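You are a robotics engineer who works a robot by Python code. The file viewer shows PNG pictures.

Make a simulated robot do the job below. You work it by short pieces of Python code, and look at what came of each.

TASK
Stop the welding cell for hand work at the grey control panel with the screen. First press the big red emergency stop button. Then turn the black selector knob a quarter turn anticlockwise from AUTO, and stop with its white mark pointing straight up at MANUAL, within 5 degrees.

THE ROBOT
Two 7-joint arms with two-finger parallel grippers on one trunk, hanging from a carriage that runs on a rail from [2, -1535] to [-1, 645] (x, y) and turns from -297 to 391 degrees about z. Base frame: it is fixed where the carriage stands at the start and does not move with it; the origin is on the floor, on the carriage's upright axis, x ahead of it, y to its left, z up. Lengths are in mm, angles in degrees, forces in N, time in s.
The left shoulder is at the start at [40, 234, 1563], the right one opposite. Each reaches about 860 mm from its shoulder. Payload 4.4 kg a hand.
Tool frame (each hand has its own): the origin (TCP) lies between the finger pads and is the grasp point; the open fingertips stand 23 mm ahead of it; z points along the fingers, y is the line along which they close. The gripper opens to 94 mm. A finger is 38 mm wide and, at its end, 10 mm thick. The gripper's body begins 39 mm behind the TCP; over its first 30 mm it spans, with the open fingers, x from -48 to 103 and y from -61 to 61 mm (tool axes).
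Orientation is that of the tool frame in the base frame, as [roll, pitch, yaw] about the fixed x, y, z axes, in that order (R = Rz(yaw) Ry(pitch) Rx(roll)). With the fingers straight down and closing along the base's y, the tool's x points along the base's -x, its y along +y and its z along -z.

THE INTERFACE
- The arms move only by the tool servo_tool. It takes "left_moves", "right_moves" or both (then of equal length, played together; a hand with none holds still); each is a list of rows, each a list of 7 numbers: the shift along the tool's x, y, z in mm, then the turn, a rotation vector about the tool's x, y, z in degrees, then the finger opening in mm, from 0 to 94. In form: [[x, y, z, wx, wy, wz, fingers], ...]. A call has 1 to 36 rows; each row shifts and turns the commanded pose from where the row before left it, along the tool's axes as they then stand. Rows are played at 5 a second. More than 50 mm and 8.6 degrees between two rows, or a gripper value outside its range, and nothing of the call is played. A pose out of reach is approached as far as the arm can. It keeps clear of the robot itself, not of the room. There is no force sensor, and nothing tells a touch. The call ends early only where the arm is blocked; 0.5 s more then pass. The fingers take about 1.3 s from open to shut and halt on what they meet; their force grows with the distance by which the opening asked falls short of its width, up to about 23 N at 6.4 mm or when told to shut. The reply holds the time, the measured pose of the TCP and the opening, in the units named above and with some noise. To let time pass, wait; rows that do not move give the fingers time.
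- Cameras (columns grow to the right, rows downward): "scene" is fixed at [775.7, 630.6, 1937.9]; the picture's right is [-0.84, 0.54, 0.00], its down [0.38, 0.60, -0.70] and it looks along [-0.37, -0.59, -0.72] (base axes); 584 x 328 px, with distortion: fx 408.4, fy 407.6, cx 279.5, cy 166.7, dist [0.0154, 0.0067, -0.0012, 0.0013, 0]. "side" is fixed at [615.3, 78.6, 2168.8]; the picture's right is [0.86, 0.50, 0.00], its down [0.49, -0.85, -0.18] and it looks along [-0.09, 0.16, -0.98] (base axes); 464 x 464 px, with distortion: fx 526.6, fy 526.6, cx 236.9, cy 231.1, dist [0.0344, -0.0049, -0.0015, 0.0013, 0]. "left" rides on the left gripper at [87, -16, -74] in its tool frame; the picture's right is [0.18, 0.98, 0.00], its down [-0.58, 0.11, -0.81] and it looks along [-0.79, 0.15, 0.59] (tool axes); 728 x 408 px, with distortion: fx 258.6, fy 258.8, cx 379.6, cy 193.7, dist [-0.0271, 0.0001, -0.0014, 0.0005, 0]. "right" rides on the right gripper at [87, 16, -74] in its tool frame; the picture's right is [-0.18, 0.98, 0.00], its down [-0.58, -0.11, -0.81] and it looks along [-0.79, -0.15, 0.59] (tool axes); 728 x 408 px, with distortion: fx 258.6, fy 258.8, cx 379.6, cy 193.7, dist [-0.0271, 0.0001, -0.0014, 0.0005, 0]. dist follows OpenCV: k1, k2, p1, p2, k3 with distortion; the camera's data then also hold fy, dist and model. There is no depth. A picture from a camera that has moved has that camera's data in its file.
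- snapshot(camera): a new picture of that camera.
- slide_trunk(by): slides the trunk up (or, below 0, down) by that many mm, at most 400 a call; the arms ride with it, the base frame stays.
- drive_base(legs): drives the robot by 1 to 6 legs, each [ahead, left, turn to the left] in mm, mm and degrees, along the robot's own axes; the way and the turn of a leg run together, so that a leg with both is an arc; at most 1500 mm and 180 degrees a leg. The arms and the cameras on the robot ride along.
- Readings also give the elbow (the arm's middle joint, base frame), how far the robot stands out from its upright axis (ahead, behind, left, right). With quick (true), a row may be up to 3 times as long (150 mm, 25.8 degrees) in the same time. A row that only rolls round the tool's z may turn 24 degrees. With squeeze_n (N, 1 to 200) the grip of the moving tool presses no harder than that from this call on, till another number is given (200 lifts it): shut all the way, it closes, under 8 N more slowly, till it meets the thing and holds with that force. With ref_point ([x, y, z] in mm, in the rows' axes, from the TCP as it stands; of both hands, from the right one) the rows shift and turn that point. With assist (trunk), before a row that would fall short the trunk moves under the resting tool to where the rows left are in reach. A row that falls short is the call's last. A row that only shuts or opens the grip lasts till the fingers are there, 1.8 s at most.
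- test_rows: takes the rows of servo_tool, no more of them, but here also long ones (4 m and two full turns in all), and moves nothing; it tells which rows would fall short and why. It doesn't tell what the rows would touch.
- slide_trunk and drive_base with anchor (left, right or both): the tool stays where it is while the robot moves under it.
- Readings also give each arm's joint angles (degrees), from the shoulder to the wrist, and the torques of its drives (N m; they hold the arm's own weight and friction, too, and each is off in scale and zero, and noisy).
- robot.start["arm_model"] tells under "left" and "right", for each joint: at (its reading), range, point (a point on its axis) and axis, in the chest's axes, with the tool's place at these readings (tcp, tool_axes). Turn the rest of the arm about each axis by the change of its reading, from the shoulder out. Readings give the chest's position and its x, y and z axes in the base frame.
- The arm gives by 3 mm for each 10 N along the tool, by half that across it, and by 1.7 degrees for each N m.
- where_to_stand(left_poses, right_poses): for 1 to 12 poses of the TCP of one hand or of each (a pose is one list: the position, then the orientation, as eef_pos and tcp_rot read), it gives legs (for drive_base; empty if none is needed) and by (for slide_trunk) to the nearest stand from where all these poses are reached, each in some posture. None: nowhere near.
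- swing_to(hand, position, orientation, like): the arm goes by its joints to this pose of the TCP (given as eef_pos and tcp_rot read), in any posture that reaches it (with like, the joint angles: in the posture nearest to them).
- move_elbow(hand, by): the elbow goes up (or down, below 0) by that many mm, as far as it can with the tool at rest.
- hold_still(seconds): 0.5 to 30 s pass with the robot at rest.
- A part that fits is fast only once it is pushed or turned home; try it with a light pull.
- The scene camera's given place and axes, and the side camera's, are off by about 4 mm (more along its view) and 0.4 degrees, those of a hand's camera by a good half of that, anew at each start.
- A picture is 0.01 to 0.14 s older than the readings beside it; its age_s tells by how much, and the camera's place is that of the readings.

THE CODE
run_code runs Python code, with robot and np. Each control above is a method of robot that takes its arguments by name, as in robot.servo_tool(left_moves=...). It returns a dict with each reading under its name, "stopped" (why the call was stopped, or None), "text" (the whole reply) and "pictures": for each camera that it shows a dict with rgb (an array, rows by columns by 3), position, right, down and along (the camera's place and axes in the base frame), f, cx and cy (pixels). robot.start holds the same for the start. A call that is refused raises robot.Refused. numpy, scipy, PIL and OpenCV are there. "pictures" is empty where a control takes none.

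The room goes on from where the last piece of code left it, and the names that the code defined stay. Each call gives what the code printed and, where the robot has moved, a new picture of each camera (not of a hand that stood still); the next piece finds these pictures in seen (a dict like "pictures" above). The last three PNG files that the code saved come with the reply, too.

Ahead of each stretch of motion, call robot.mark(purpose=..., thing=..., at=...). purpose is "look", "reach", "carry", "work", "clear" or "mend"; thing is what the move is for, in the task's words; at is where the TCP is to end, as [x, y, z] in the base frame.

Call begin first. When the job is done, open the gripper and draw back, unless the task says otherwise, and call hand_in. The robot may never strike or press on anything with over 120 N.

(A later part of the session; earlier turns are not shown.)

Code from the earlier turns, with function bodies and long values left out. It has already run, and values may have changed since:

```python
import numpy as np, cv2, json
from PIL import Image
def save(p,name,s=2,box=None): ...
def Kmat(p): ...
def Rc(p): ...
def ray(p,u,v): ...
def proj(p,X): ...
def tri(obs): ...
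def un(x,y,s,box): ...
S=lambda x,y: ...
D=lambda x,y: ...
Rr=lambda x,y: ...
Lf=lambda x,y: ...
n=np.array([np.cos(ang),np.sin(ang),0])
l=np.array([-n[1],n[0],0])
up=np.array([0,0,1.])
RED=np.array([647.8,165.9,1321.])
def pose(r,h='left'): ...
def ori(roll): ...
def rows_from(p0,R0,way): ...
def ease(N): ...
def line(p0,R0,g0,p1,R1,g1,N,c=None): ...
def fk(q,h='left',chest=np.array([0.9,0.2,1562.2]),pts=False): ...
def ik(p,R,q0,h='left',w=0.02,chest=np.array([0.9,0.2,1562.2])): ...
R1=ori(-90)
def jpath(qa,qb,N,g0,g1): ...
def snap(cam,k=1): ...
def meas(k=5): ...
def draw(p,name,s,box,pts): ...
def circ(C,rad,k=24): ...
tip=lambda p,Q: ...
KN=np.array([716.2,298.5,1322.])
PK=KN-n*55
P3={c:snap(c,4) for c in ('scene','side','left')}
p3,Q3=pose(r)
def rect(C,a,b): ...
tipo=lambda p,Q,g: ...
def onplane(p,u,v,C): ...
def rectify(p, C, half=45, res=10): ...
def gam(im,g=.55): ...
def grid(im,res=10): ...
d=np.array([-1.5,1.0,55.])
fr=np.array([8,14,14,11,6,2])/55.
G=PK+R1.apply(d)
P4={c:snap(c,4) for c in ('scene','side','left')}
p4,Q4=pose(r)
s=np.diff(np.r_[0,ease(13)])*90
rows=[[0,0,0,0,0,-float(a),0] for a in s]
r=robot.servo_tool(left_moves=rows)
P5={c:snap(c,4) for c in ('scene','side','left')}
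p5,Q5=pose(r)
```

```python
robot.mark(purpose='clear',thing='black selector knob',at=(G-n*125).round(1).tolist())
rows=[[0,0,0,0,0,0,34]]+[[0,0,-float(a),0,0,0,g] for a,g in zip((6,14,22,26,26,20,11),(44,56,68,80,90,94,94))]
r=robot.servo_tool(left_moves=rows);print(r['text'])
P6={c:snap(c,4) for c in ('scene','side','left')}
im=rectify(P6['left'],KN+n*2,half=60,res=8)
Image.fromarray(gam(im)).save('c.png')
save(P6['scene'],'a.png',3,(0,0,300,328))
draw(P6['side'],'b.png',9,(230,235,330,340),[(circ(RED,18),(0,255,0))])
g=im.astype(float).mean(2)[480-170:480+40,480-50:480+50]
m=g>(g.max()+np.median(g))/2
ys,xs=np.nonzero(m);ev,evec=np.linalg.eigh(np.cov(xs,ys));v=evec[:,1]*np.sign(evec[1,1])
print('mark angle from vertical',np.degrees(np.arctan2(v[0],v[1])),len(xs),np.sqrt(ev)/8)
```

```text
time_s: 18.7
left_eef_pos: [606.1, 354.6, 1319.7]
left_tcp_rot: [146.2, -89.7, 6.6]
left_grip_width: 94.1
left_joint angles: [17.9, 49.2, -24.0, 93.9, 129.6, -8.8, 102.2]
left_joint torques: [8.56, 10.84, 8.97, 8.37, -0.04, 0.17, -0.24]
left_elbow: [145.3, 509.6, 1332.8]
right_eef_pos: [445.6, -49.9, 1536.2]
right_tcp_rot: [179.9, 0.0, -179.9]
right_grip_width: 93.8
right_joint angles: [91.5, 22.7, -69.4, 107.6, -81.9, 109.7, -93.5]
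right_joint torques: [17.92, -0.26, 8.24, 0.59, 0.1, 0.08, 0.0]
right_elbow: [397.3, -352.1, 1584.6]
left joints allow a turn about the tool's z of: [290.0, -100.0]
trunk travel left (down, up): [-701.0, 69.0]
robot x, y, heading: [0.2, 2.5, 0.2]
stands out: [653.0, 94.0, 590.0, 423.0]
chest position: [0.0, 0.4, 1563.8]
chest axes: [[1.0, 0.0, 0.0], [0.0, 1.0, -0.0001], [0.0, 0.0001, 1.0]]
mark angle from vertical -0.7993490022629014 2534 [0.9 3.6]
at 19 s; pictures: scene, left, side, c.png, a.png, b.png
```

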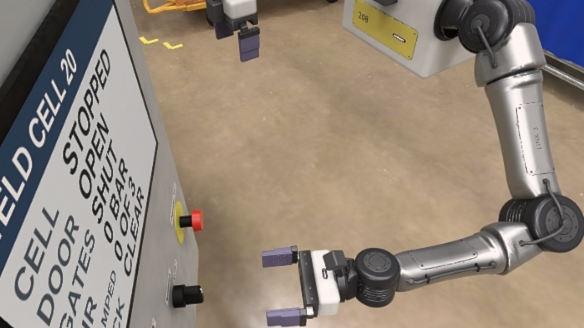

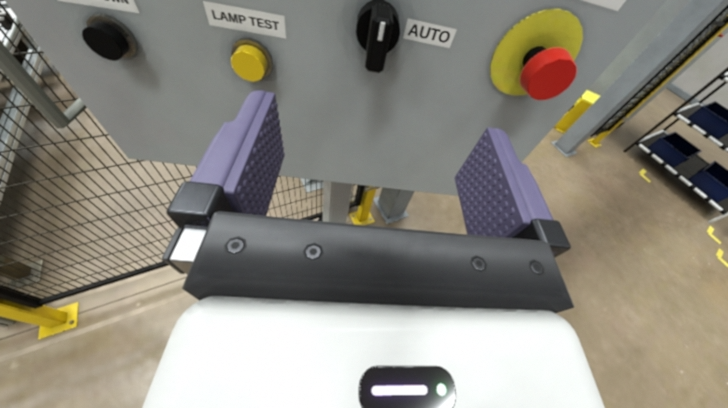

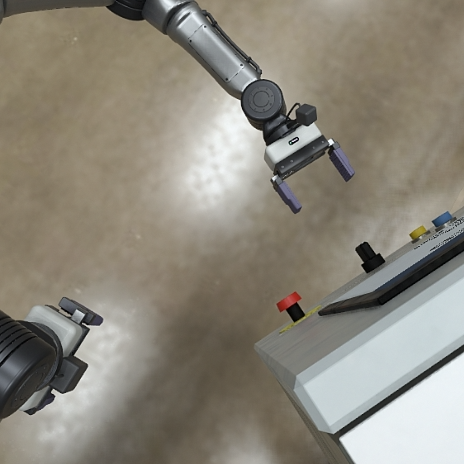

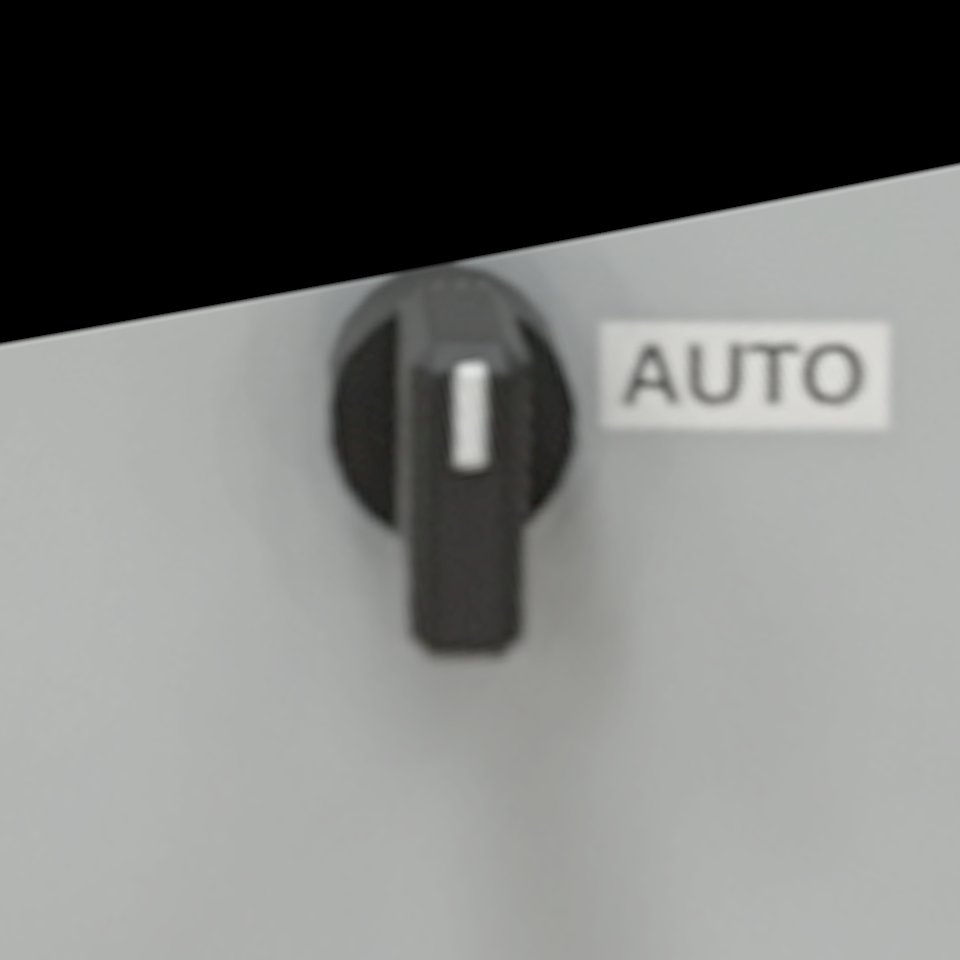

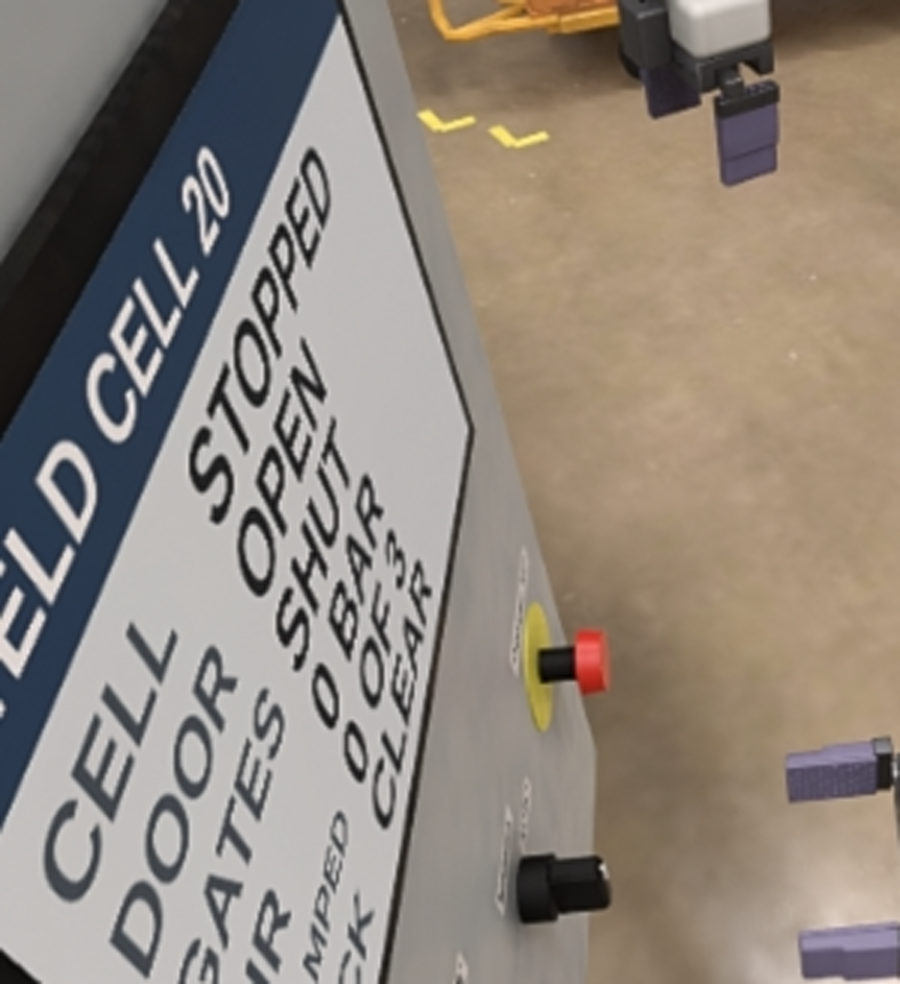

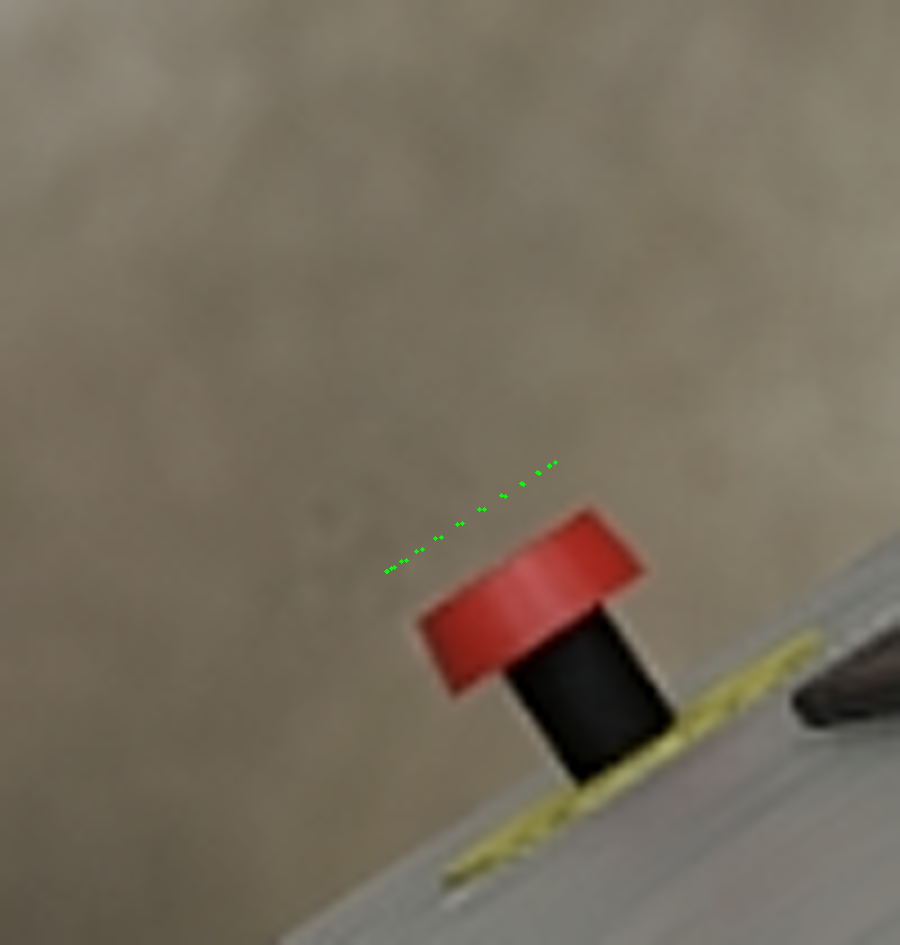

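Request:
hand_in()

```text
Handed in.
```

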